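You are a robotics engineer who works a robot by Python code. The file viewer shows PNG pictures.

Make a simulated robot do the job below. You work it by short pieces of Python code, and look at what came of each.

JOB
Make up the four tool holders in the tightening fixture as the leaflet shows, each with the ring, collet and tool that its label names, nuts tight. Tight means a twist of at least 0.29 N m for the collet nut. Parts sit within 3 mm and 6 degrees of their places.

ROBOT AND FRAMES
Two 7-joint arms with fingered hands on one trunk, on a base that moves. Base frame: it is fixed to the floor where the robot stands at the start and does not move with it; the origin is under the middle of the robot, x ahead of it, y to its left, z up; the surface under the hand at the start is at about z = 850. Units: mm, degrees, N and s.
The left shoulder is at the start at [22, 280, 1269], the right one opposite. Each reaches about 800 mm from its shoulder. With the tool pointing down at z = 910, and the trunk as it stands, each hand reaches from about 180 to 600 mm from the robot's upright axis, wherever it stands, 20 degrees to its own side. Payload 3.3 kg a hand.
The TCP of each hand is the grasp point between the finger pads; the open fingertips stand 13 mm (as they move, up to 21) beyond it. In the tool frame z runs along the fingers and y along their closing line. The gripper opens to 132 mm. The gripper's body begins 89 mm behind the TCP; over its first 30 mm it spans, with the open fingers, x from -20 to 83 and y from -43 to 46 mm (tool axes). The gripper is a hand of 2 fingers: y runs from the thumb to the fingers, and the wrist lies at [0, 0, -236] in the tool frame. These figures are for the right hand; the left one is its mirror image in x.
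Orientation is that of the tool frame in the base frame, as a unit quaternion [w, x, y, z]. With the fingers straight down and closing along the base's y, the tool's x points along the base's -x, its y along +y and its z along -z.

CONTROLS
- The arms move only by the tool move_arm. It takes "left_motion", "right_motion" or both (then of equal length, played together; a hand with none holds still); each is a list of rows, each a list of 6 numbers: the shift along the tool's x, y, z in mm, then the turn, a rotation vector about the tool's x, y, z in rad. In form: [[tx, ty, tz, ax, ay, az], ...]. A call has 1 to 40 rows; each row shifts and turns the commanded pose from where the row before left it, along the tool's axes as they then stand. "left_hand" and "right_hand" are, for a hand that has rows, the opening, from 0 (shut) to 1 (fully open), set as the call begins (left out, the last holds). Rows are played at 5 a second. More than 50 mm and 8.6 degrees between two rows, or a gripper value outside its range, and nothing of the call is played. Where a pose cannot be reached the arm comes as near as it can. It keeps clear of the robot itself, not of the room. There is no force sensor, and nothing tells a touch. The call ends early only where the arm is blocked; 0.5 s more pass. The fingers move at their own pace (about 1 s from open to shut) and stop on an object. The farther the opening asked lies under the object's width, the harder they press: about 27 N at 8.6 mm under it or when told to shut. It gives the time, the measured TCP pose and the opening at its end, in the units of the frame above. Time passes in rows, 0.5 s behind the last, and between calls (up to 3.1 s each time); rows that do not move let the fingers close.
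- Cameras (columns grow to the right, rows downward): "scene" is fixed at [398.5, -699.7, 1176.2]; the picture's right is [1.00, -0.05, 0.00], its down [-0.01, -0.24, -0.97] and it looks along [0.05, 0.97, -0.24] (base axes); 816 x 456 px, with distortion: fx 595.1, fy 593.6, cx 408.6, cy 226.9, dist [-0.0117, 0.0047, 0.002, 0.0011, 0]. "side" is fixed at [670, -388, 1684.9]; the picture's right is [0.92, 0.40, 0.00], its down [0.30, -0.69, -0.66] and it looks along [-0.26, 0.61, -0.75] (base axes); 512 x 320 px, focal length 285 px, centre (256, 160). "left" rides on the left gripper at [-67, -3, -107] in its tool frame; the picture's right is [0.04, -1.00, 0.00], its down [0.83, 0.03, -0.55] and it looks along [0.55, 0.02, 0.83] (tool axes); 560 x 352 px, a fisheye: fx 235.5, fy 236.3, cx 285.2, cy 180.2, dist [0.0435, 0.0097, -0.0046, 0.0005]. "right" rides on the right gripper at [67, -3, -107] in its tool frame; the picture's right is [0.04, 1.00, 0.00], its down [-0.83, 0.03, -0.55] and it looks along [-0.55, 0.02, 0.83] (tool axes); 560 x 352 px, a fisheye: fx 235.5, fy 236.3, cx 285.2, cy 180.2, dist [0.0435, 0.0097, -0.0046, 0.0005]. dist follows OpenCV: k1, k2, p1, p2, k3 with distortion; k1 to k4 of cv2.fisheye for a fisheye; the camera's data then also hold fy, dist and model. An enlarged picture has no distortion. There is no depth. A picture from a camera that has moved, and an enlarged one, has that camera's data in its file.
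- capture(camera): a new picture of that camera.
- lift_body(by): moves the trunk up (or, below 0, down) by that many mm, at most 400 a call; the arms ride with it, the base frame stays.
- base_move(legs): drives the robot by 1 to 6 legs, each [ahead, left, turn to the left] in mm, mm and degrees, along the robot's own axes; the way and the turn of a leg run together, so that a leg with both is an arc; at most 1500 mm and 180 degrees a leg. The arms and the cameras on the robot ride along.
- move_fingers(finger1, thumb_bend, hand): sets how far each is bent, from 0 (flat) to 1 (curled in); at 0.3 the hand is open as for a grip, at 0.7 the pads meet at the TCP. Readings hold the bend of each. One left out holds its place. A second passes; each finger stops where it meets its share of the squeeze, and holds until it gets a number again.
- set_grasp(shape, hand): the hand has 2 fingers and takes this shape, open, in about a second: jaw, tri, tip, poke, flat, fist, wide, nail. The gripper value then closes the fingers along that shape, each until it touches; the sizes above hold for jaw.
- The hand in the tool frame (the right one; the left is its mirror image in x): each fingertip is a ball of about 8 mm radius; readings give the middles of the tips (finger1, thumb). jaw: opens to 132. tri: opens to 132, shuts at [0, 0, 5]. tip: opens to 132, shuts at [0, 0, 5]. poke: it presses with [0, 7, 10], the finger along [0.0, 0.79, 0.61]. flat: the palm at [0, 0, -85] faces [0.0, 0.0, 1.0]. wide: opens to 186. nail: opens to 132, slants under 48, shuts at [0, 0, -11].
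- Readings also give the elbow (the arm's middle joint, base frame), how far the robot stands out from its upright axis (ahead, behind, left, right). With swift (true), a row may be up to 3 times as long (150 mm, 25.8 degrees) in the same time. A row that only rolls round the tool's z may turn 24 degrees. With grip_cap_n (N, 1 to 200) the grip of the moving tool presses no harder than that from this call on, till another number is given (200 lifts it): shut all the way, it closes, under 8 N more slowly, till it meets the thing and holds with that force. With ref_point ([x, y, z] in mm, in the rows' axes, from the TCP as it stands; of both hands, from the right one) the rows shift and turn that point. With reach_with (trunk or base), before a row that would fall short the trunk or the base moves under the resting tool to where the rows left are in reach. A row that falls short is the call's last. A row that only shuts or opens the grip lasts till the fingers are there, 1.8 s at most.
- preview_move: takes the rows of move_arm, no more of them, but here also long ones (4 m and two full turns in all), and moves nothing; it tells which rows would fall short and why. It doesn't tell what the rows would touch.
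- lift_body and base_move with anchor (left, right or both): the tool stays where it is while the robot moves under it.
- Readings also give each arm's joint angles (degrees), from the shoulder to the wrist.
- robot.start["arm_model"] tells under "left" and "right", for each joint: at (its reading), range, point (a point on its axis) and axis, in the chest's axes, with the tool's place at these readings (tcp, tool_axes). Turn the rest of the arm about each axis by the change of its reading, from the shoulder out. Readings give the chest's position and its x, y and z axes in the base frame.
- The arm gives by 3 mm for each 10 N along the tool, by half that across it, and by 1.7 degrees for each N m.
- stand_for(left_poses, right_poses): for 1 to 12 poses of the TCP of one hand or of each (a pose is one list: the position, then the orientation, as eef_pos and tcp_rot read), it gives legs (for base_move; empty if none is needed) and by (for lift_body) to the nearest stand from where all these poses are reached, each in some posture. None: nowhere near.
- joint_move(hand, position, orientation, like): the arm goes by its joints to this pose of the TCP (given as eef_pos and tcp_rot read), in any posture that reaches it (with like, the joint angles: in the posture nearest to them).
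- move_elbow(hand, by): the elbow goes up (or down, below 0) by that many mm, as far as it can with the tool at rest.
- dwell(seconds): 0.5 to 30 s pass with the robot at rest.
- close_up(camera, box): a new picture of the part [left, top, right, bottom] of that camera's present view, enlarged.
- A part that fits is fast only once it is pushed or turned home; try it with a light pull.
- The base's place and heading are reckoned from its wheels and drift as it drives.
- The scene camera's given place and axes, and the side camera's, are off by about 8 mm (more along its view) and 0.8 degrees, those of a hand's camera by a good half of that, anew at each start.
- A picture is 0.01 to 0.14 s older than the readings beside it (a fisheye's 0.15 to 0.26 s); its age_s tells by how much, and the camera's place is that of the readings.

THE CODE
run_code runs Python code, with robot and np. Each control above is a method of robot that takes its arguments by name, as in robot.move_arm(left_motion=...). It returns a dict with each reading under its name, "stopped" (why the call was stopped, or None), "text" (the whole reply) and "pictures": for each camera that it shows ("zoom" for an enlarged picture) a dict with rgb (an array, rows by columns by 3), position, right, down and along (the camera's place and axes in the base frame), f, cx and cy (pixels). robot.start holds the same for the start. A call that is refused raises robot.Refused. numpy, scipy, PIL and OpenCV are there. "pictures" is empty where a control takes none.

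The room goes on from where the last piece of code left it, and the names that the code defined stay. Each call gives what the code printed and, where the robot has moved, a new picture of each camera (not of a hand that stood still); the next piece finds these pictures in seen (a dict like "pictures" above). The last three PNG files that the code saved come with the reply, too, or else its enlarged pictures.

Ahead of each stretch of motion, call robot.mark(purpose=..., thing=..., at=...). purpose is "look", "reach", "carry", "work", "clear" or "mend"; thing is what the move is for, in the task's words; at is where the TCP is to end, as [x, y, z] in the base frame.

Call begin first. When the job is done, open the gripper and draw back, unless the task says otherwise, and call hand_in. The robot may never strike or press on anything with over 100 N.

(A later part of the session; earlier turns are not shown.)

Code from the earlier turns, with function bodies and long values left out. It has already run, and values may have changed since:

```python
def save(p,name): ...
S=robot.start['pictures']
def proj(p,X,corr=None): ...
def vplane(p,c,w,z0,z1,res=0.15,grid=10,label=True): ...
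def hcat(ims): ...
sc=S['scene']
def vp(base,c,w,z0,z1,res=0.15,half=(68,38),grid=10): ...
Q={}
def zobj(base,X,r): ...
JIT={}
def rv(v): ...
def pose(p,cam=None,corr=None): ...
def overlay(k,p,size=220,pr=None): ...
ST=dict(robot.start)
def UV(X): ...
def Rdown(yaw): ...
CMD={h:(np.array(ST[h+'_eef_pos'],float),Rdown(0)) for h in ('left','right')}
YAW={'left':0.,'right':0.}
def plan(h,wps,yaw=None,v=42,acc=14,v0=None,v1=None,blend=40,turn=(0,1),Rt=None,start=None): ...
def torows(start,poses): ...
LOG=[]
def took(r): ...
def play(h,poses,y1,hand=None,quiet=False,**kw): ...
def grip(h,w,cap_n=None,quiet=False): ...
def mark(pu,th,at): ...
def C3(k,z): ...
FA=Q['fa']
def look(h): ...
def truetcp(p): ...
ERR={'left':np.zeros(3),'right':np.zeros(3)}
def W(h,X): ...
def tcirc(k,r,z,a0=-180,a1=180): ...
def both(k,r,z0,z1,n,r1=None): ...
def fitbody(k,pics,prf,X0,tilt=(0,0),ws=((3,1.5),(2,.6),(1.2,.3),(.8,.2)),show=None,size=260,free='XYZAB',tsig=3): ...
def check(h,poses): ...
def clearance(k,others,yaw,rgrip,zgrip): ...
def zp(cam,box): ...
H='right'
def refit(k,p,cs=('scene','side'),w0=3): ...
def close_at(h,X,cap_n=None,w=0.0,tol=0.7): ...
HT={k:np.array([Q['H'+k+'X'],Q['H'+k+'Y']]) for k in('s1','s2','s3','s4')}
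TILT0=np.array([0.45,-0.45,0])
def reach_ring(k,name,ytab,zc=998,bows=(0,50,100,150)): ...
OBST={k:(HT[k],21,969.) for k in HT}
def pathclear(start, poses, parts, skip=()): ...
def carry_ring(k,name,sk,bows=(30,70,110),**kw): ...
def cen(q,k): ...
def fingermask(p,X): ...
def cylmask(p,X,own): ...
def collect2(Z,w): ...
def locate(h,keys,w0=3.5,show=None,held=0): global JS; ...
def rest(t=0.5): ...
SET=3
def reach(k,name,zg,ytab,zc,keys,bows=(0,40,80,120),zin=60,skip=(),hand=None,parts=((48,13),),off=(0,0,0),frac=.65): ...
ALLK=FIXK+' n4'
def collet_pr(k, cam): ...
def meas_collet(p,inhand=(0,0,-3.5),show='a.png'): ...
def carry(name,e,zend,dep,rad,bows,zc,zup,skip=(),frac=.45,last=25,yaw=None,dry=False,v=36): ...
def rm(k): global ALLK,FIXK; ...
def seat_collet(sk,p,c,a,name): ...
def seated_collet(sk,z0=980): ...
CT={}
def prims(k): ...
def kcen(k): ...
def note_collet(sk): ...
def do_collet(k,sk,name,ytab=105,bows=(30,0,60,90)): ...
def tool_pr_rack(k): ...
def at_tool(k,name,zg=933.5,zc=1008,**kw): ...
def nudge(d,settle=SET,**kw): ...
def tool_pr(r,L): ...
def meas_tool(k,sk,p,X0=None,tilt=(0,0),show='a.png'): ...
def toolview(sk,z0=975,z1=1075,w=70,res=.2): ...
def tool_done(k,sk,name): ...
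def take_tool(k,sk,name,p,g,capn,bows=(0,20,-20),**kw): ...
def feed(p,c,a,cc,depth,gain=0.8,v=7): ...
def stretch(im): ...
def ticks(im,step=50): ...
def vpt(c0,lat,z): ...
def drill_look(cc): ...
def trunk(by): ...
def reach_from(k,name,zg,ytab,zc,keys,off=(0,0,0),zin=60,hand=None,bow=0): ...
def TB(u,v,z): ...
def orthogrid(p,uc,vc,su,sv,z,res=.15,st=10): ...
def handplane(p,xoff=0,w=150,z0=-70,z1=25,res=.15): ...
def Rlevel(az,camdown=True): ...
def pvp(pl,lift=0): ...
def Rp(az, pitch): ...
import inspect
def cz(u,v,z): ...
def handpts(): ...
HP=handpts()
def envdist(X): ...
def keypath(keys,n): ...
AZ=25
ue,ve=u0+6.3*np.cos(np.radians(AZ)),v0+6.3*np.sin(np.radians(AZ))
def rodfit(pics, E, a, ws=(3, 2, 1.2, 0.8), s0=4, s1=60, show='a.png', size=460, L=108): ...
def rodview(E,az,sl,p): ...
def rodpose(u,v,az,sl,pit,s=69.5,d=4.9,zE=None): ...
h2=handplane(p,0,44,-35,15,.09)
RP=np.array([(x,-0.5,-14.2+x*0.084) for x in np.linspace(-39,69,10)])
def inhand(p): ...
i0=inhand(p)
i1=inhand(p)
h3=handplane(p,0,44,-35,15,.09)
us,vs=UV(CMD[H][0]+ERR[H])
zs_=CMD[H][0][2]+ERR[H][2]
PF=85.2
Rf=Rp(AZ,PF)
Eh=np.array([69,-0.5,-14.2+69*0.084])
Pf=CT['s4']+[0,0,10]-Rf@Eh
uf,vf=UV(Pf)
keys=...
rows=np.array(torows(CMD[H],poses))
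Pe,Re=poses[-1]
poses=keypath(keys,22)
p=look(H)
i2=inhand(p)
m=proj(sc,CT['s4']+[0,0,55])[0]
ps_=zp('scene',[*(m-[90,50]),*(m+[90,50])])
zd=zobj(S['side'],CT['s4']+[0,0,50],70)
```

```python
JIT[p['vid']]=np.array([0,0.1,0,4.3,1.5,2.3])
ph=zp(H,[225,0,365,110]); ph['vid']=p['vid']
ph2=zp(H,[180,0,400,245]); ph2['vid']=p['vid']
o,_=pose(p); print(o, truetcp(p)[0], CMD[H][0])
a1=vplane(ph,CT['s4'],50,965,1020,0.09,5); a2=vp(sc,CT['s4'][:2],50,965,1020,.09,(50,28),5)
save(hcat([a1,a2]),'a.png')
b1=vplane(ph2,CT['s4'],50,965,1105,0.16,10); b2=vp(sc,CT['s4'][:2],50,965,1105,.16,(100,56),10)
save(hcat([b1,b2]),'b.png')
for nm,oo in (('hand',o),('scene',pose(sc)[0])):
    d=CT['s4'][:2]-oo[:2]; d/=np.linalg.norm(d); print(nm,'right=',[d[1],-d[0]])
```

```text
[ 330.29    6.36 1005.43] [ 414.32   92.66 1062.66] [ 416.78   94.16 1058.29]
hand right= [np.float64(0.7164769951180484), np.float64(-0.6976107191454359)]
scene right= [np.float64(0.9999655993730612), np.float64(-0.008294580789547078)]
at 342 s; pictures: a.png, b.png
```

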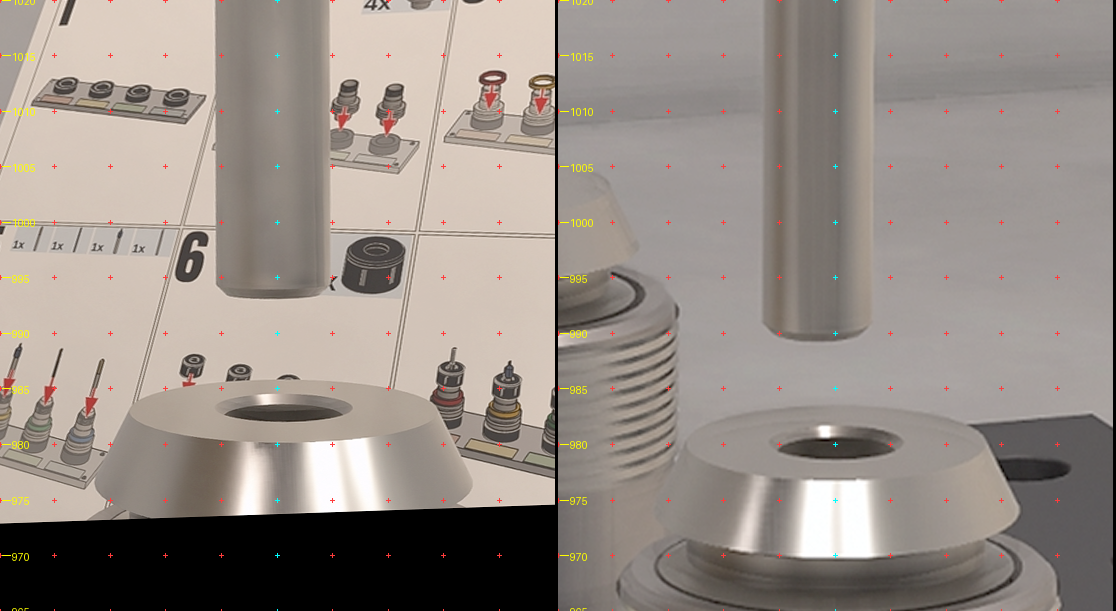

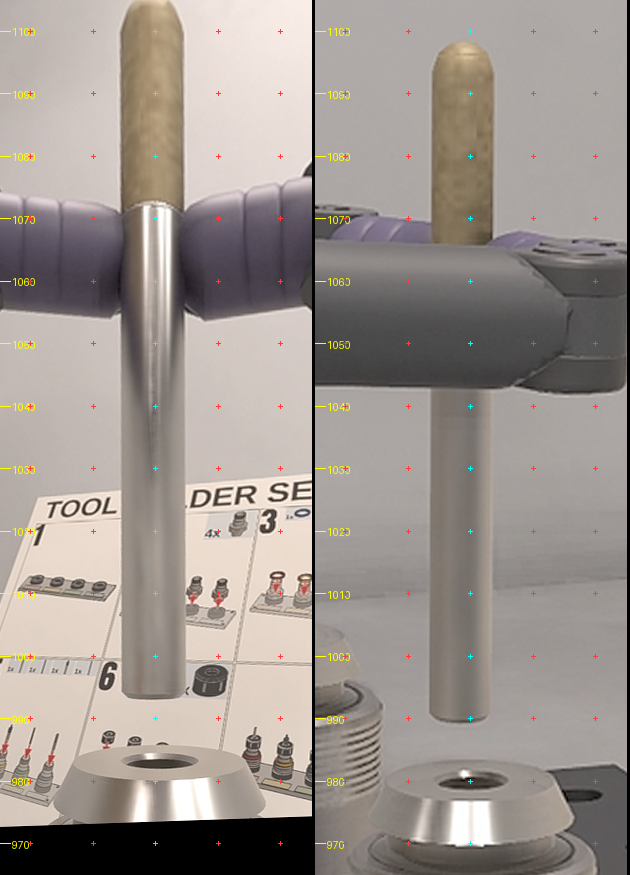

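```python
P,R=CMD[H]; Ee=np.array([CT['s4'][0]-1.7,CT['s4'][1]-0.3,990.3])
w=np.degrees(np.cross([0.0057,0.008,1],[0,0,1.])); Pt=P+ERR[H]
Pn=Ee+np.array([1.7,0.3,-8])+rv(w)@(Pt-Ee)-ERR[H]; Rn=rv(w)@R; print(w,Pn-P)
poses=[(P+(Pn-P)*np.array([min(1,f*1.5),min(1,f*1.5),f]),rv(w*min(1,f*1.5))@R) for f in (.2,.5,.8,1)]
play(H,poses+[poses[-1]]*SET,YAW[H])
def s4view(z0=965,z1=1020):
    p=look(H); JIT[p['vid']]=np.array([0,0.1,0,4.3,1.5,2.3])
    ph=zobj(p,CT['s4']+[0,0,10],32)
    return hcat([vplane(ph,CT['s4'],50,z0,z1,0.09,5),vp(sc,CT['s4'][:2],50,z0,z1,.09,(50,28),5)])
save(s4view(),'a.png')
```

```text
[ 0.46 -0.33  0.  ] [ 1.31 -0.24 -7.85]
right t 343.7 err [-0.82 -3.84  0.37] rot [-0.38  0.38 -0.13] w 5.2 j [-57.  22. -16.  99.  52.  33. -54.]
at 344 s; pictures: scene, right, side, a.png
```

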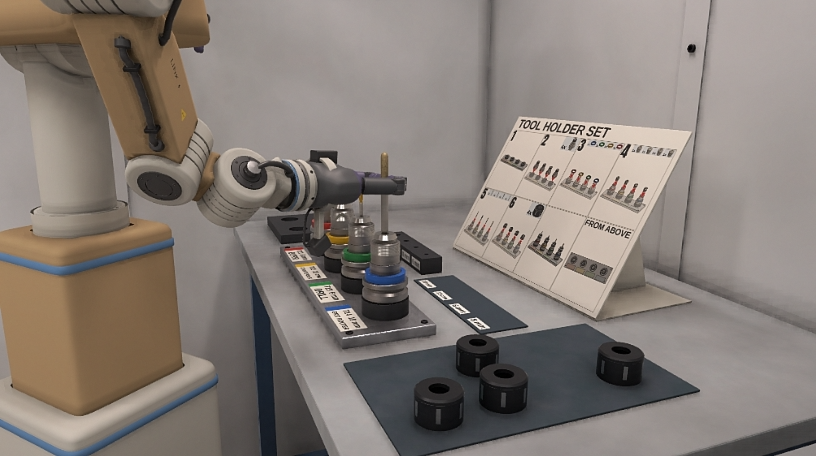

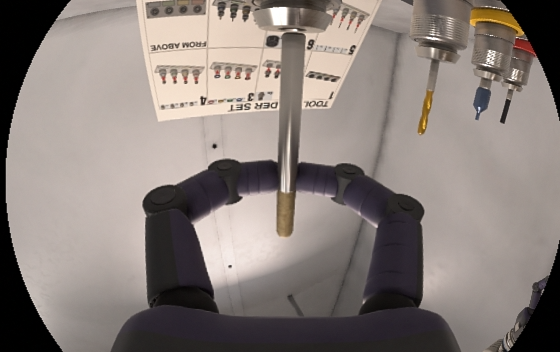

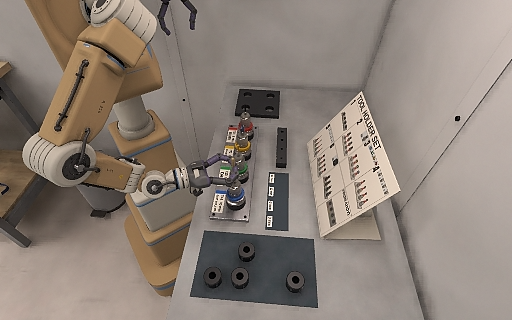

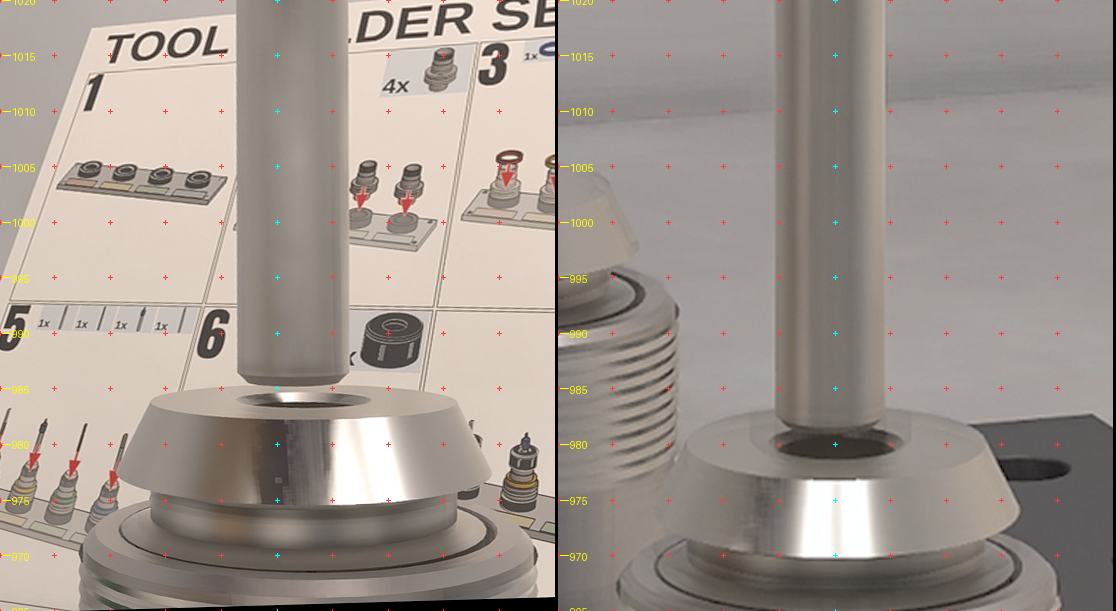

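```python
P,R=CMD[H]; d=np.array([0.6,-0.85,0])
poses=[(P+d*min(1,(i+1)/2)-[0,0,z],R) for i,z in enumerate((0.3,1.2,2.7,4.7,7.5,11,15,18))]
play(H,poses+[poses[-1]]*1,YAW[H])
p=look(H); i3=inhand(p)
save(hcat([i3,vp(sc,CT['s4'][:2],50,965,1105,.25,(100,56),10)]),'a.png')
```

```text
right t 345.7 err [-1.23 -4.89  0.97] rot [-0.35  0.31  0.05] w 5.2 j [-54.  21. -16.  93.  52.  35. -52.]
at 346 s; pictures: scene, right, side, a.png
```

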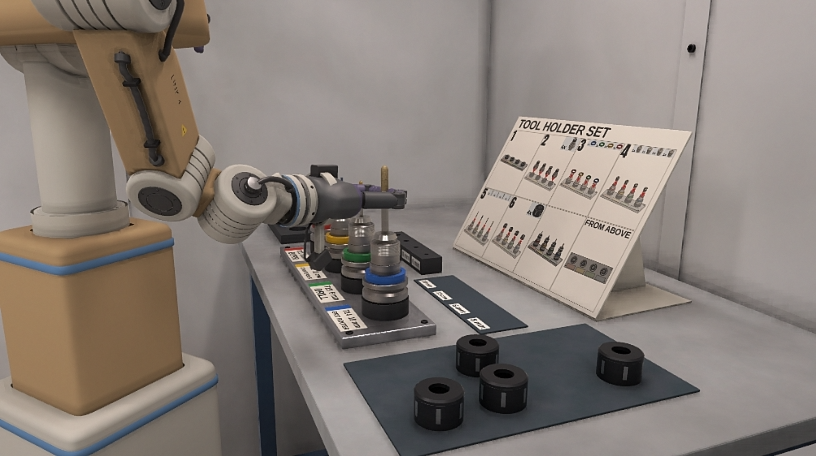

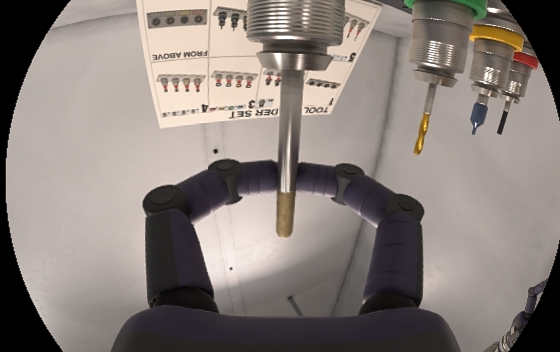

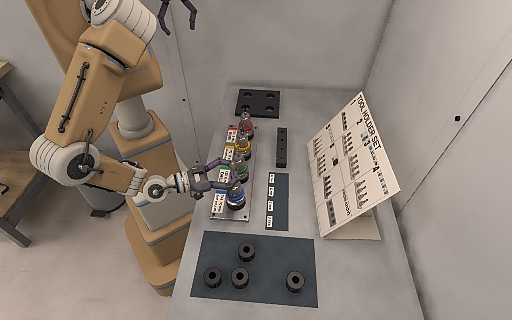

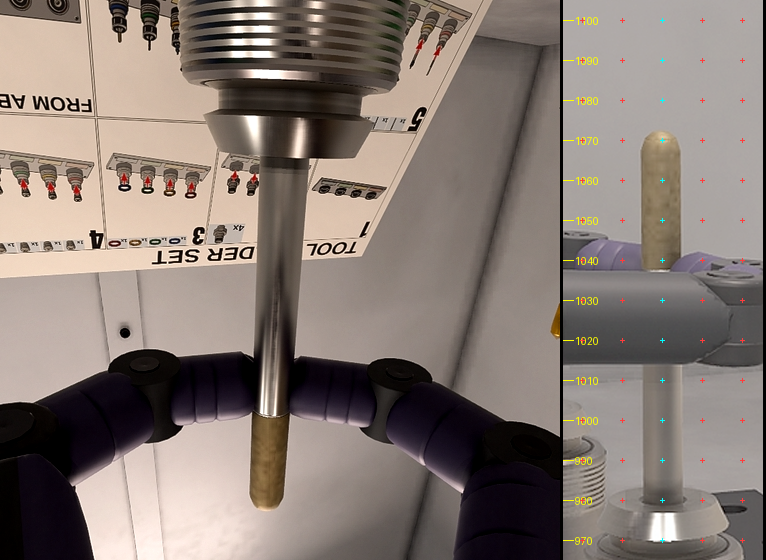

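```python
P,R=CMD[H]
poses=[(P-[0,0,z],R) for z in (3,8,14,20,26,31,35,38,39.7)]
play(H,poses+[poses[-1]]*1,YAW[H])
mark('clear','10 mm grit router',CMD[H][0])
grip(H,26/132,cap_n=200); OBST['Ts4']=(HT['s4'],8,1032)
p=look(H)
save(hcat([inhand(p),vp(sc,CT['s4'][:2],50,905,1045,.25,(100,56),10)]),'a.png')
```

```text
right t 347.7 err [-1.23 -4.79  1.47] rot [-0.49  0.43 -0.03] w 5.2 j [-47.  16. -14.  80.  50.  41. -48.] 
right t 348.9 err [-0.62 -3.59  0.27] rot [-0.59  0.47 -0.13] w 25.4 j [-47.  16. -14.  80.  50.  41. -48.]
at 349 s; pictures: scene, right, side, a.png
```

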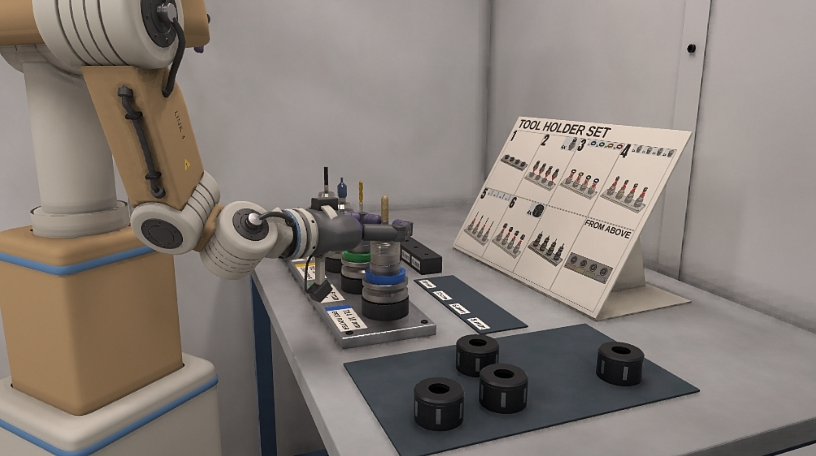

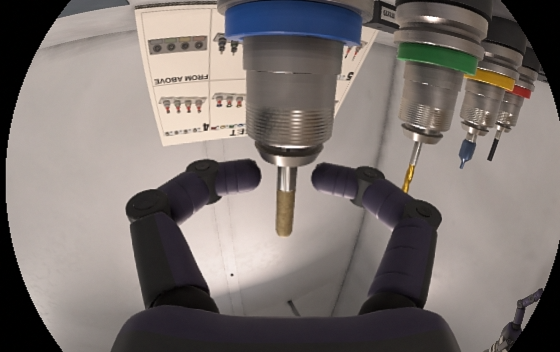

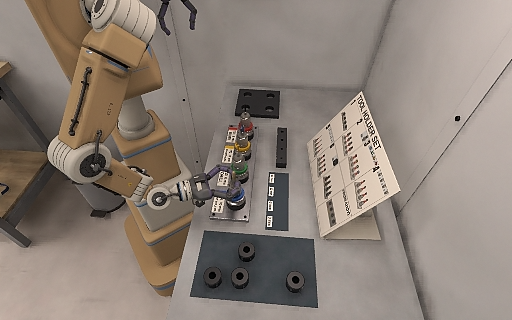

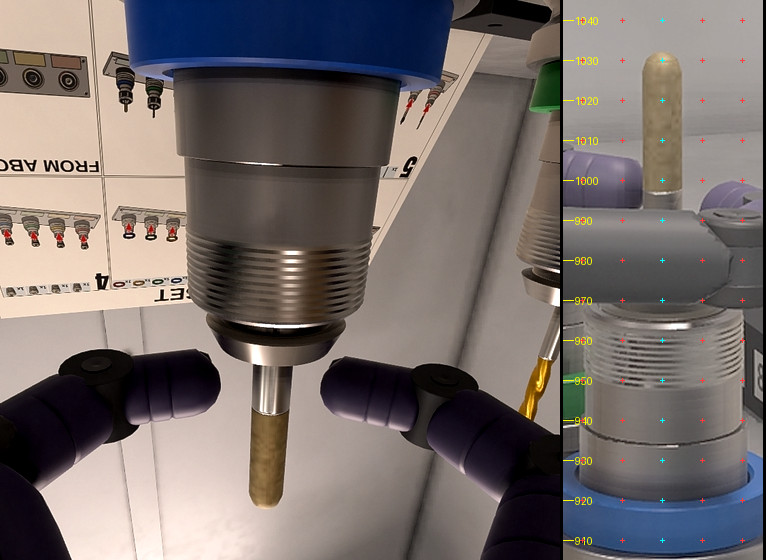

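```python
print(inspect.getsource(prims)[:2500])
a=vp(sc,cen(Q,'n2'),70,840,900,.1,(50,32),10); b=stretch(zobj(S['side'],C3('n1',880),40)['rgb'])
save(hcat([a,b]),'a.png')
l1=zp('scene',[520,190,640,290]); save(stretch(l1['rgb']),'b.png')
print({k:UV(cen(Q,k)).round(1) for k in ('n1','n2','n3','n4')})
```

```text
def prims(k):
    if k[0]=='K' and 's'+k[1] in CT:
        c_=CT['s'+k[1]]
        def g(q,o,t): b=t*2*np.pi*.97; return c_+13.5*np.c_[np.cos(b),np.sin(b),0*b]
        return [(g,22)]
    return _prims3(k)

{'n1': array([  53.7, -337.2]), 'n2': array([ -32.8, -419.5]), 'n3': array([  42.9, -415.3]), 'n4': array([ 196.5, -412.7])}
at 349 s; pictures: a.png, b.png
```

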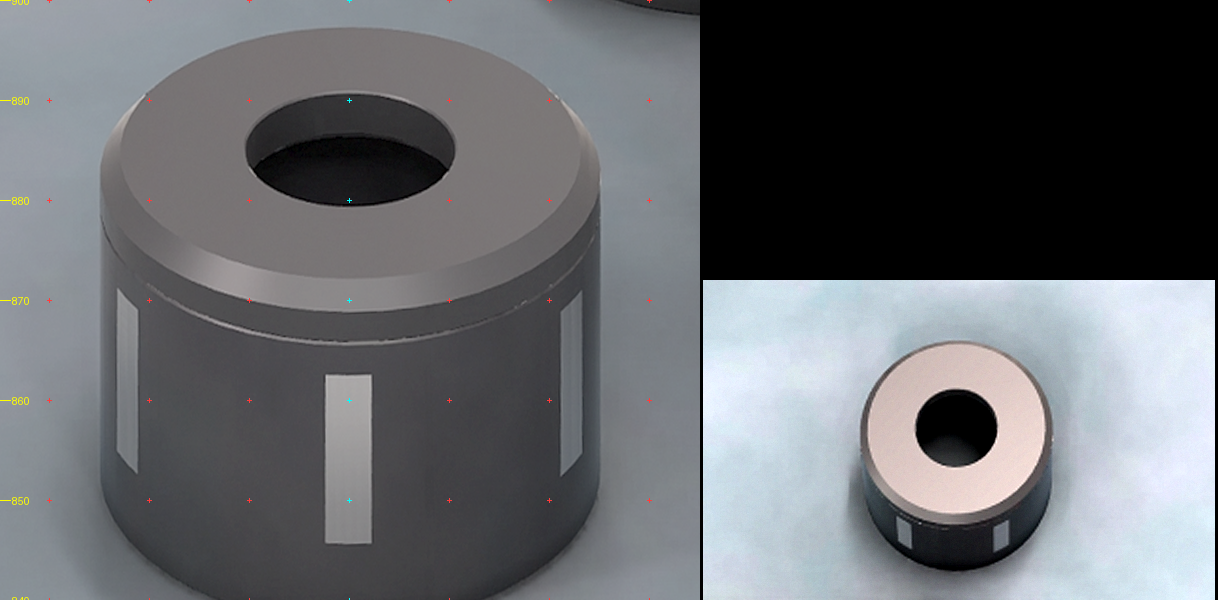

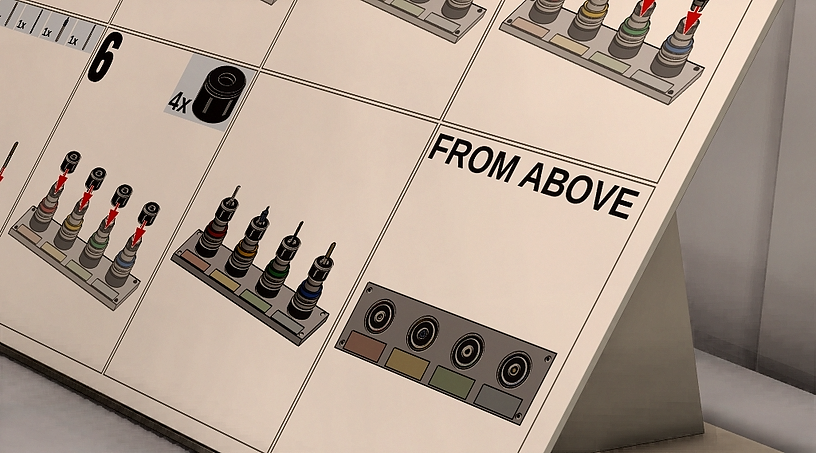

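```python
for k in ('n1','n3','n2','n4'):
    oth=[o for o in ('n1','n2','n3','n4') if o!=k and not (k!='n1' and o=='n1') and not (k=='n2' and o=='n3')]
    print(k,{y:round(float(clearance(k,oth,FA+y,35,875)),1) for y in range(90,221,15)})
ERR[H]=np.array([-1.2,-0.2,0.2])
us,vs=UV(CMD[H][0]+ERR[H]); zs_=CMD[H][0][2]+ERR[H][2]; un,vn=UV(cen(Q,'n1')); YT=135
keys=[(0,us,vs,zs_,25,85.2),(2,us-6,vs-3,1022,25,84),(4,us-10,vs-12,1056,29,77),(9,8,-235,1065,57,47),(15,45,-320,1000,105,12),(19,un,vn,935,YT-2,0),(21,un,vn,903,YT,0),(24,un,vn,880,YT,0)]
poses=keypath(keys,26)
rows=np.array(torows(CMD[H],poses)); print(np.linalg.norm(rows[:,:3],axis=1).round(1),np.degrees(np.linalg.norm(rows[:,3:],axis=1)).round(1))
def jawpts(w):
    h=w/2; prof=[(h,5),(h+8,13),(h+16,5),(h*.8+29,-12),(h*.55+45,-44),(46,-90),(h*.8+11,-14),(h*.55+25,-44)]
    return np.vstack([[(x,s*y,z) for y,z in prof for s in(1,-1) for x in(-10,10)],HP[44:]])
print([envdist(P+ERR[H]+jawpts(max(70,132-22*i))@R.T) for i,(P,R) in enumerate(poses)]); print(check(H,poses))
```

```text
n1 {90: 50.9, 105: 40.1, 120: 28.2, 135: 16.0, 150: 5.2, 165: -1.5, 180: -1.3, 195: 5.8, 210: 16.7}
n3 {90: -5.0, 105: -2.8, 120: 5.8, 135: 17.3, 150: 29.7, 165: 41.0, 180: 51.5, 195: 45.6, 210: 34.7}
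n2 {90: 140.5, 105: 142.5, 120: 148.6, 135: 158.3, 150: 170.4, 165: 183.8, 180: 197.4, 195: 186.9, 210: 173.4}
n4 {90: 65.8, 105: 68.1, 120: 75.2, 135: 85.9, 150: 98.6, 165: 112.1, 180: 125.4, 195: 113.9, 210: 100.3}
[13.2 14.2 17.9 17.3  7.9 10.  12.1 13.3 13.5 12.8 14.9 18.1 20.1 20.6 19.4 16.6 14.5 15.9 16.5 16.1 15.4 16.  11.9  9.1  7.2  4.3] [0.9 0.7 2.1 4.5 5.1 6.6 7.7 8.4 8.6 8.3 8.8 9.5 9.7 9.7 9.3 8.5 8.2 8.9 8.1 5.7 2.2 1.1 0.3 0.  0.  0. ]
[(15.1, 's3'), (28.5, 's3'), (33.7, 'Ts4'), (20.7, 'Ts4'), (15.1, 'Ts4'), (15.0, 'Ts4'), (15.9, 'Ts4'), (16.8, 'Ts4'), (31.2, 'Ts4'), (33.4, 'Ts4'), (49.7, 'Ts4'), (67.8, 's4'), (76.4, 's4'), (93.1, 's4f'), (103.1, 's4f'), (102.7, 'n1'), (90.3, 'n1'), (76.1, 'n1'), (60.9, 'n1'), (45.4, 'n1'), (30.0, 'n1'), (17.6, 'n3'), (11.3, 'n1'), (11.3, 'n1'), (11.3, 'n1'), (11.3, 'n1')]
True
at 349 s; pictures: scene, side
```

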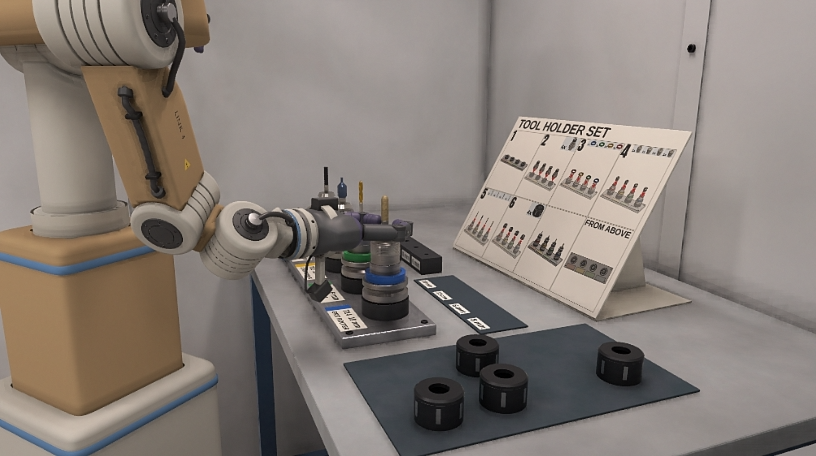

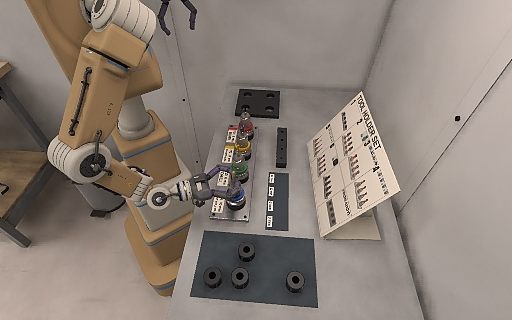

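```python
keys[2]=(4,us-10,vs-12,1062,29,77); keys[3]=(9,8,-235,1072,57,47)
poses=keypath(keys,31); assert check(H,poses)
r=robot.set_grasp(shape='jaw',hand='right'); took(r)
mark('reach','collet nut',C3('n1',880))
play(H,poses+[poses[-1]]*SET,FA+YT,hand=72/132)
p=locate(H,' '.join(k for k in ALLK.split() if k!='n1'),w0=4,held=0); Pt,Rt=truetcp(p)
Zr=refit('n1',p); print(cen(Q,'n1'),Rt.T@(C3('n1',875)-Pt),ST['right_fingertips'])
save(hcat([overlay(k,z,330) for k,z in Zr]),'a.png')
```

```text
right t 356.7 err [-0.67 -4.21  0.6 ] rot [-0.28  0.18 -0.31] w 72.0 j [ -34.   75.  -24.   82.  -30.   -5. -108.] 
loc tries 7 n 111 med 0.12 jit [-0.09  0.01  0.06  1.06  0.06  0.53] true [511.49 -61.6  880.77] err [-1.87 -0.36  0.97] tilt [-0.32  0.49 -0.31]
[512.22 -61.56] [ 0.65 -0.36  5.77] [[0.7, 43.5, 5.5], [0.5, -43.6, 5.1]]
at 357 s; pictures: scene, right, side, a.png
```

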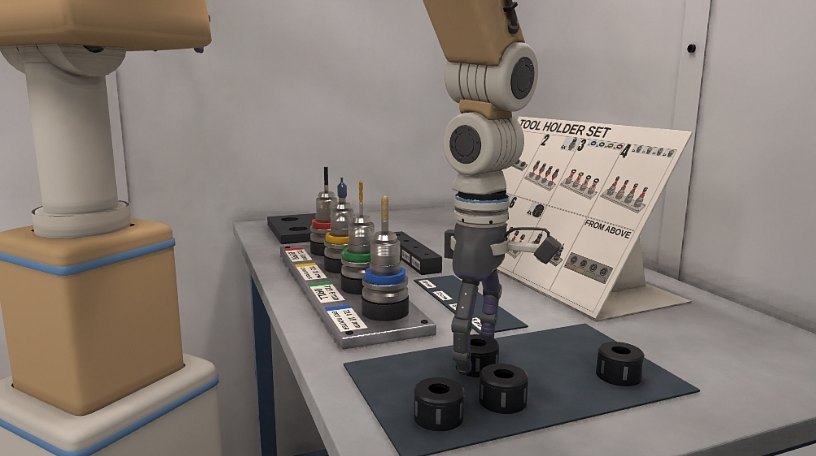

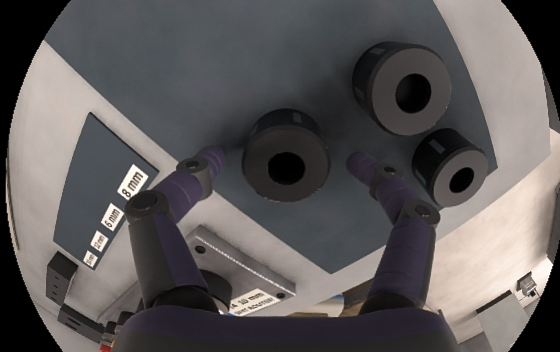

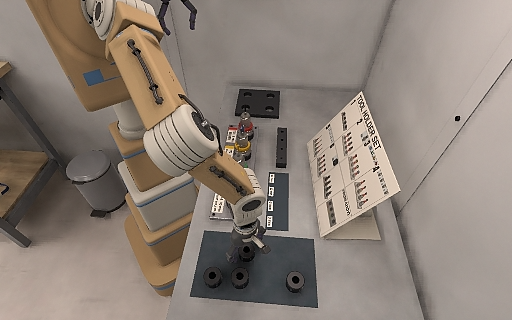

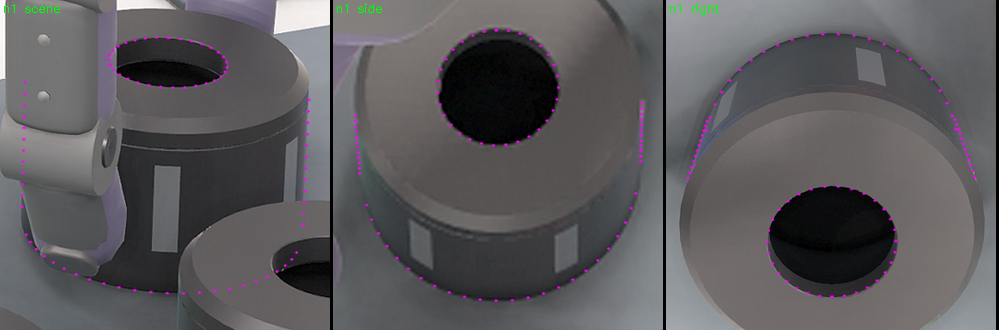

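```python
close_at(H,C3('n1',880.3),cap_n=200,tol=1.0); print(ST['right_fingertips'])
def nut_inhand(p,show=None):
    Pt,Rt=truetcp(p); X0=Pt+Rt@np.array([0,0,-4.5]); ph=zobj(p,X0,30)
    import io,contextlib
    with contextlib.redirect_stdout(io.StringIO()):
        c,a,ims=fitbody('N',[ph],lambda kk,cam:[(tcirc(kk,10.5,0),28),(tcirc(kk,23,0,-60,60),12),(tcirc(kk,23,0,120,240),12)],X0,ws=((2.5,1),(1.2,.4),(.6,.2)),free='XYZ',size=330)
    return Rt.T@(c-Pt),ims[0]
p=look(H); JIT[p['vid']]=JIT[max((k for k in JIT if k.startswith('right')),key=lambda s:int(s[5:]))].copy()
ih,im0=nut_inhand(p); print('nut top in hand',ih)
rm('n1'); P=CMD[H][0]; e=W(H,np.r_[CT['s4'][:2],1012])
poses,y1=plan(H,[P+[0,0,70],W(H,TB(45,-270,1068)),np.r_[e[:2],1069],e],yaw=FA+245,Rt=TILT0,v=34,acc=8,v0=3,v1=2.5,blend=[40,60,14],turn=(.08,.82))
print(len(poses),pathclear(poses[3][0],poses[3:],[(25,28),(42,13)],skip=('s4','s4f','Ts4')),check(H,poses))
for P_,R_ in poses[-12:]: print(np.round(np.linalg.norm(P_[:2]-e[:2]),1),round(P_[2],1),end=' | ')
save(im0,'a.png')
```

```text
right t 359.2 err [-0.26 -3.91  0.7 ] rot [-0.28  0.18 -0.31] w 43.5 j [ -34.   75.  -24.   82.  -30.   -5. -108.] 
[[0.2, 30.5, 5.2], [0.4, -29.3, 3.9]]
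nut top in hand [ 1.06  0.97 -4.81]
21 (31.2, 'n3') True
127.9 1036.4 | 114.4 1049.1 | 98.6 1058.8 | 81.0 1065.0 | 62.6 1067.8 | 43.9 1068.2 | 25.3 1068.6 | 6.8 1067.6 | 0.0 1051.6 | 0.0 1030.7 | 0.0 1017.2 | 0.0 1011.0 |
at 359 s; pictures: scene, right, side, a.png
```

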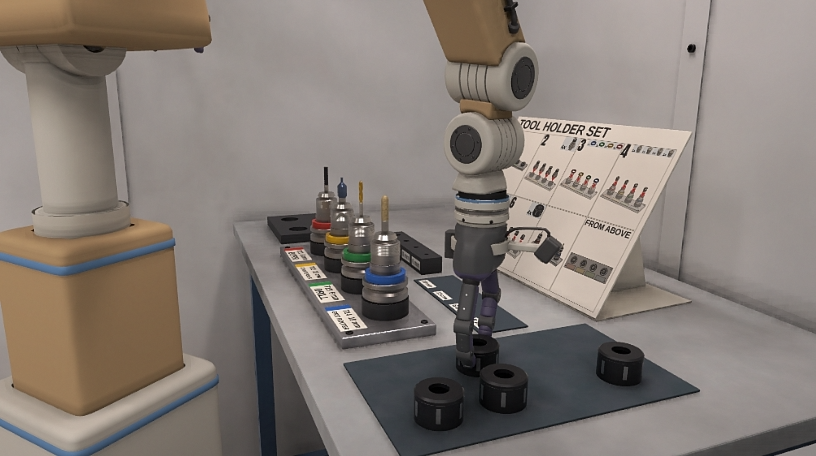

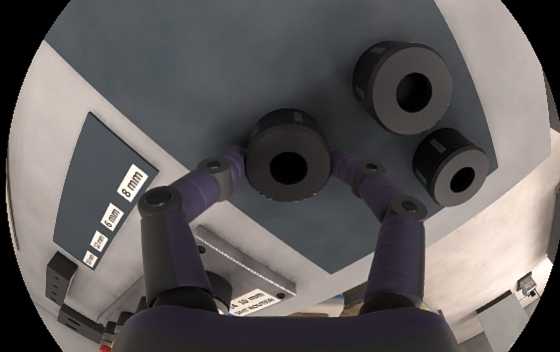

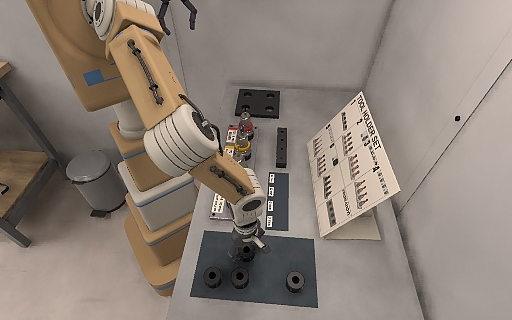

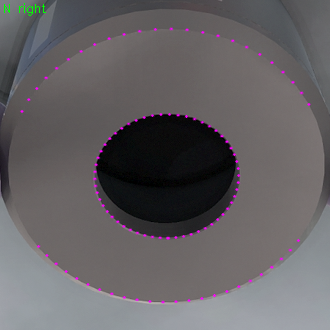

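```python
def nut_carry(sk,mids,zc,zend,yt,ih,zup=70,turn=(.08,.92),dry=False):
    P=CMD[H][0]; Rf=rv(TILT0)@Rdown(FA+yt); e=W(H,np.r_[CT[sk][:2],zend]-Rf@np.r_[ih[:2],0])
    p1,y1=plan(H,[P+[0,0,zup]]+[W(H,TB(*m)) for m in mids]+[np.r_[e[:2],zc+1],np.r_[e[:2],zc-4]],yaw=FA+yt,Rt=TILT0,v=36,acc=8,v0=3,v1=6,blend=[40]+[60]*len(mids)+[8],turn=turn)
    p2,_=plan(H,[e],v=13,acc=5,v0=6,v1=2.5,start=p1[-1]); poses=p1+p2
    print(len(poses),pathclear(poses[3][0],poses[3:],[(25,28),(42,13)],skip=(sk,sk+'f','T'+sk)),pathclear(poses[3][0],p1[3:],[(25,28)],skip=(sk,sk+'f')))
    ok=check(H,poses)
    if dry or not ok: return ok
    mark('carry','collet nut',np.r_[CT[sk][:2],985]); play(H,poses+[poses[-1]]*SET,y1); return True
assert nut_carry('s4',[(45,-270,1068)],1068,1011,245,ih)
p=locate(H,ALLK,held=27); ih2,im0=nut_inhand(p); Pt,Rt=truetcp(p); print(ih2,'nut - holder',Pt+Rt@ih2-CT['s4'])
save(hcat([stretch(zobj(p,Pt,45)['rgb']),vp(sc,CT['s4'][:2],80,945,1040,.17,(64,36),5)]),'a.png')
```

```text
24 (31.4, 'n3') (4.0, 'Ts4')
right t 365.1 err [-0.49 -2.16  1.08] rot [-0.06  0.19 -0.35] w 43.7 j [ -64.  124.   -8.  132.  -16.  -26. -163.] 
loc tries 1 n 167 med 0.05 jit [-0.12  0.12  0.1   1.37 -5.17 -3.79] true [ 404.84   85.41 1011.43] err [-1.86  1.98  1.41] tilt [-0.33  0.04 -0.27]
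[ 1.75  0.82 -5.41] nut - holder [-0.1   3.02 36.61]
at 365 s; pictures: scene, right, side, a.png
```

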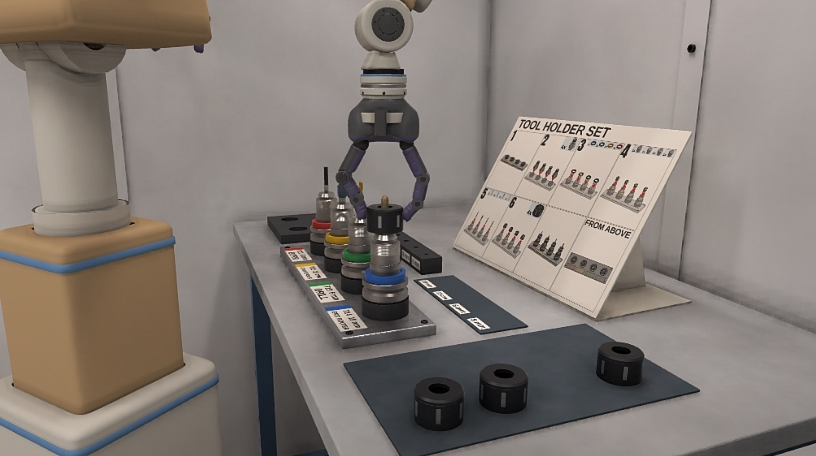

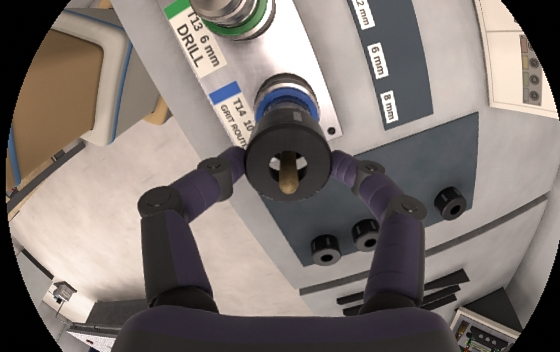

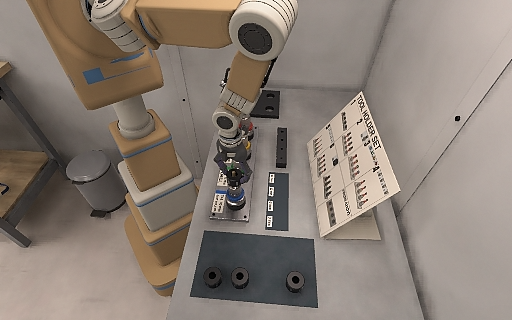

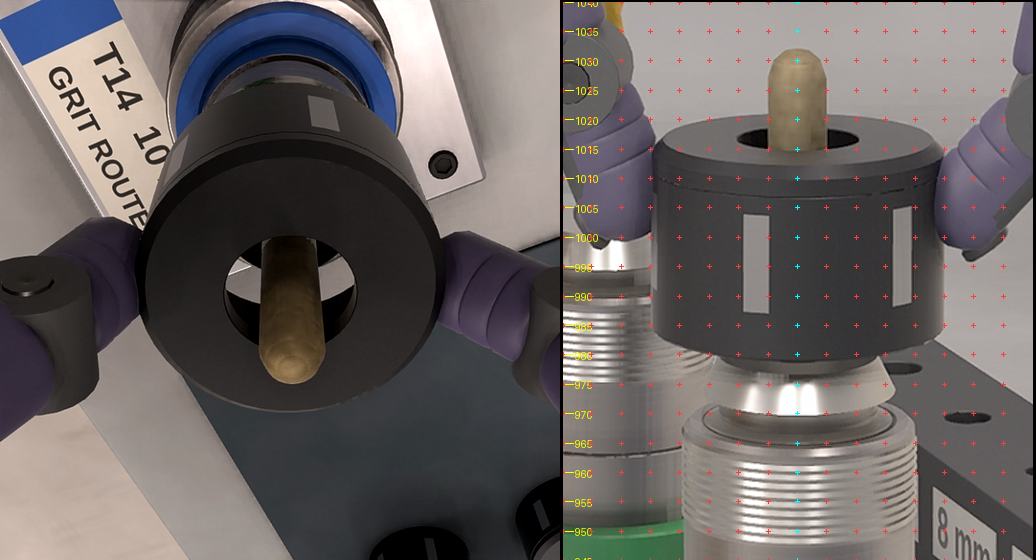

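```python
def nut_pr(kk,cam):
    if cam=='scene': return both(kk,25,-29,-15,8)+[(tcirc(kk,23,0,-70,70),14),(tcirc(kk,23,0,115,160),5),(tcirc(kk,23,0,200,245),5),(tcirc(kk,10.5,0,-100,100),12)]
    if cam=='side': return [(tcirc(kk,10.5,0,-130,130),18),(tcirc(kk,23,0,-60,60),12),(tcirc(kk,25,-32,-60,60),12)]
    return [(tcirc(kk,10.5,0,-140,140),24),(tcirc(kk,23,0,-60,60),12),(tcirc(kk,23,0,120,240),12)]
def meas_nut(sk,X0,p=None,cams=('scene','side'),free='XYZ',size=400,show='a.png',ws=((2,.9),(1.2,.4),(.6,.2))):
    pics=[zobj(S[c],X0-[0,0,14],38) for c in cams]+([zobj(p,X0,30)] if p is not None else [])
    c,a,ims=fitbody('N',pics,nut_pr,X0,ws=ws,free=free,size=size)
    print('nut top - collet',c-CT[sk]); 
    if show: save(hcat(ims),show)
    return c
c=meas_nut('s4',Pt+Rt@ih2,None,show='b.png'); c=meas_nut('s4',Pt+Rt@ih2,p)
```

```text
N [ 405.84   87.1  1016.24] slope% [0. 0.] sd [0.05 0.1  0.06] med {'scene': 0.12, 'side': 0.15}
nut top - collet [-0.07  3.08 36.01]
N [ 405.83   86.85 1016.39] slope% [0. 0.] sd [0.04 0.04 0.04] med {'scene': 0.11, 'side': 0.19, 'right': 0.06}
nut top - collet [-0.07  2.83 36.15]
at 365 s; pictures: b.png, a.png
```

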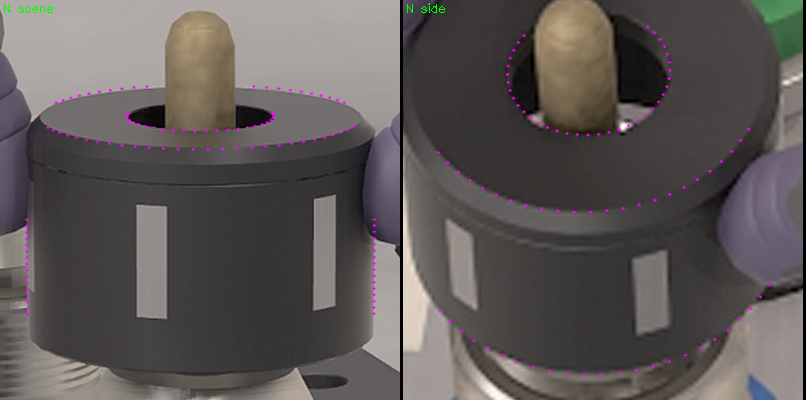

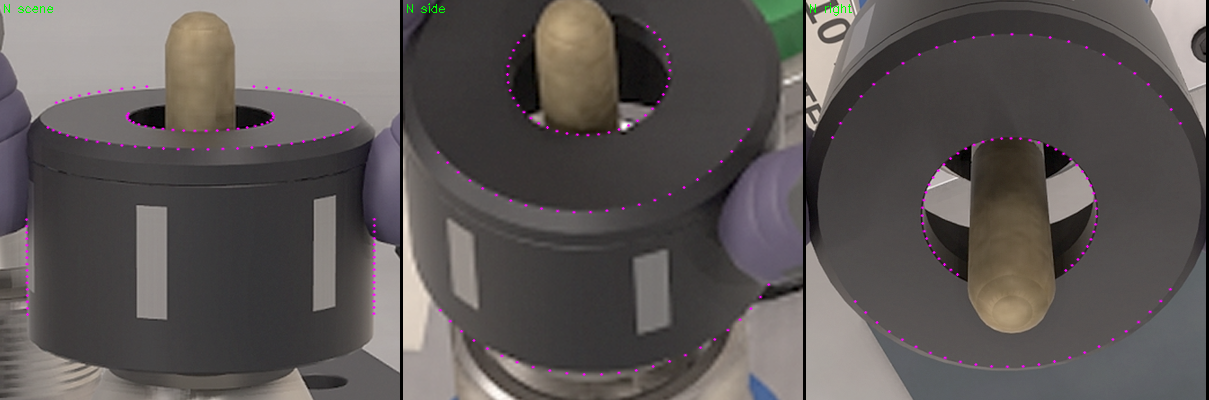

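```python
P,R=CMD[H]; d=np.array([0.07,-2.9,0])
poses=[(P+d*min(1,(i+1)/2)-[0,0,z],R) for i,z in enumerate((1,3,7,11.5,15,17,18))]
play(H,poses+[poses[-1]]*SET,YAW[H]); print(ST['right_fingertips'])
c=meas_nut('s4',c+d-[0,0,17],None,show='b.png')
save(vp(sc,CT['s4'][:2],80,935,1040,.17,(64,36),5),'a.png')
```

```text
right t 367.4 err [ 1.69 -5.38  5.28] rot [-0.06  0.19 -0.35] w 43.7 j [ -66.  114.    2.  129.  -26.  -27. -167.] 
[[0.2, 30.5, 5.2], [0.4, -29.3, 3.9]]
N [407.49  85.5  998.94] slope% [0. 0.] sd [0.08 0.11 0.11] med {'scene': 0.38, 'side': 0.08}
nut top - collet [ 1.59  1.48 18.7 ]
at 367 s; pictures: scene, right, side, b.png, a.png
```

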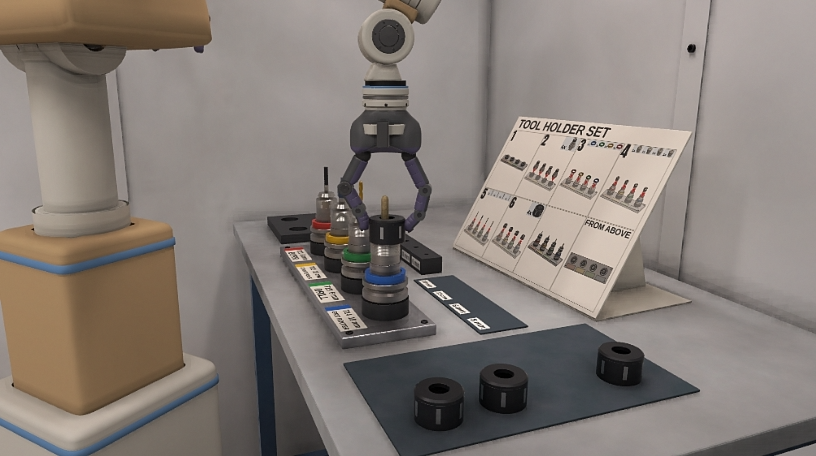

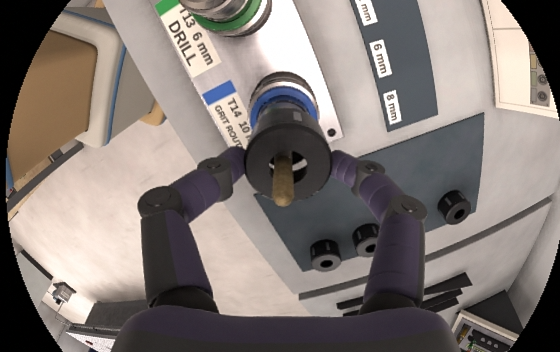

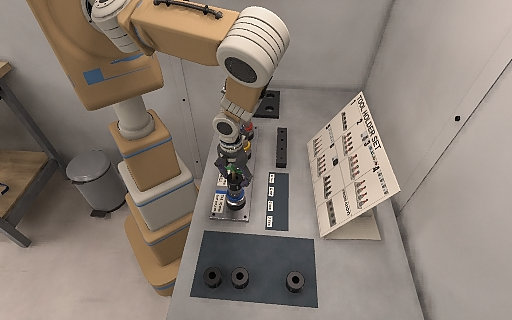

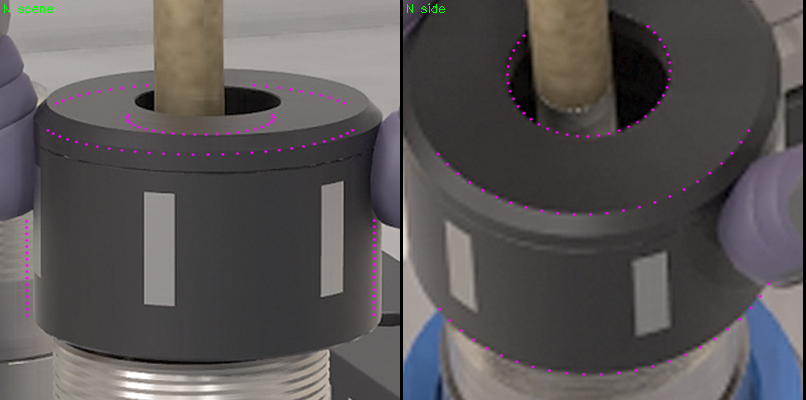

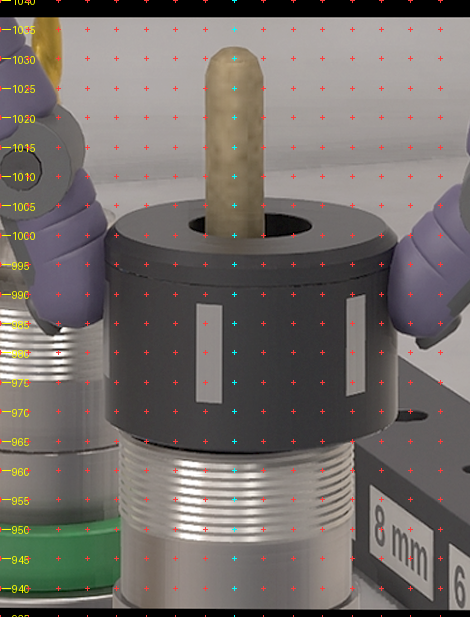

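```python
p=locate(H,ALLK,held=27); Pt,Rt=truetcp(p)
c=meas_nut('s4',np.r_[CT['s4'][:2]+[2.7,0],1001.3],p,free='XYZAB'); print(Rt.T@(c-Pt))
print(ST['chest position'],ST['right_elbow']); print(LOG[-2].split('chest position')[1][:120])
```

```text
loc tries 2 n 167 med 0.05 jit [-0.06  0.16 -0.05  2.94 -5.27 -1.03] true [407.48  81.61 997.15] err [0.71 1.07 5.13] tilt [-0.32  0.04 -0.28]
N [ 408.51   83.12 1002.09] slope% [0.24 0.99] sd [0.04 0.05 0.04 0.23 0.26] med {'scene': 0.06, 'side': 0.18, 'right': 0.08}
nut top - collet [ 2.61 -0.9  21.85]
[ 1.64  0.89 -4.93]
[-38.1, 177.3, 1448.3] [494.8, 9.5, 1470.1]
: [-37.7, 177.4, 1449.7]
chest axes: [[0.5232, 0.8522, -0.0029], [-0.8522, 0.5232, 0.0019], [0.0031, 0.0015, 1.0]]
at 367 s; pictures: a.png
```

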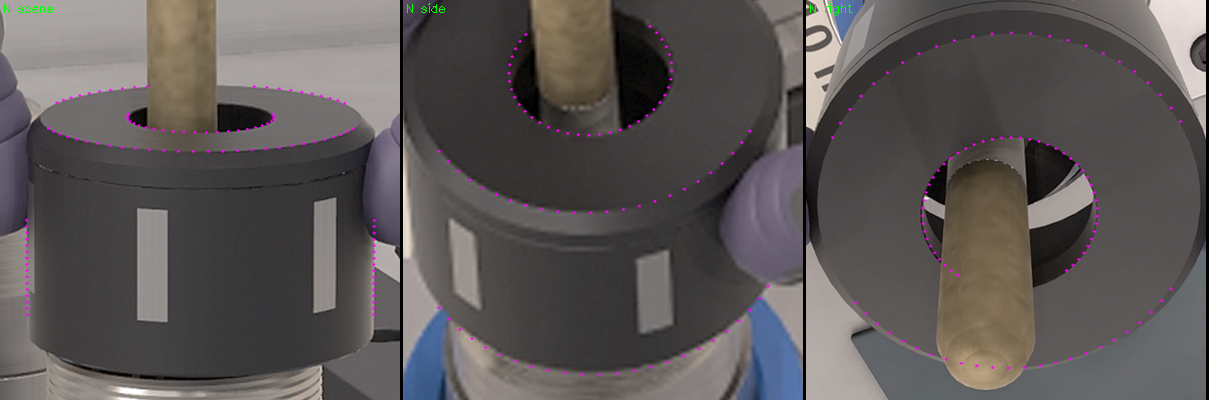

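```python
mark('work','collet nut',np.r_[CT['s4'][:2],985])
P,R=CMD[H]; d=np.array([-2.6,0.9,0])
poses=[(P+d*f+[0,0,z],R) for f,z in ((.2,2),(.7,3),(1,3),(1,1.5),(1,0))]
play(H,poses+[poses[-1]]*SET,YAW[H]); print(ST['right_fingertips'])
p=locate(H,ALLK,held=27); Pt,Rt=truetcp(p)
c=meas_nut('s4',Pt+Rt@[1.6,.9,-4.9],p,free='XYZAB'); print(Rt.T@(c-Pt))
```

```text
right t 369.2 err [ 1.21 -3.76  4.58] rot [-0.06  0.19 -0.35] w 43.7 j [ -67.  114.    2.  130.  -26.  -28. -167.] 
[[0.2, 30.5, 5.2], [0.4, -29.3, 3.9]]
loc tries 7 n 116 med 0.17 jit [-0.01  0.01  0.19  4.37 -4.95 -2.2 ] true [404.8   82.05 997.74] err [0.63 0.62 5.73] tilt [-0.36  0.09 -0.49]
N [ 405.85   83.59 1002.8 ] slope% [0.31 1.12] sd [0.04 0.04 0.04 0.22 0.24] med {'scene': 0.05, 'side': 0.14, 'right': 0.08}
nut top - collet [-0.06 -0.43 22.57]
[ 1.66  0.89 -5.05]
at 369 s; pictures: scene, side, a.png
```

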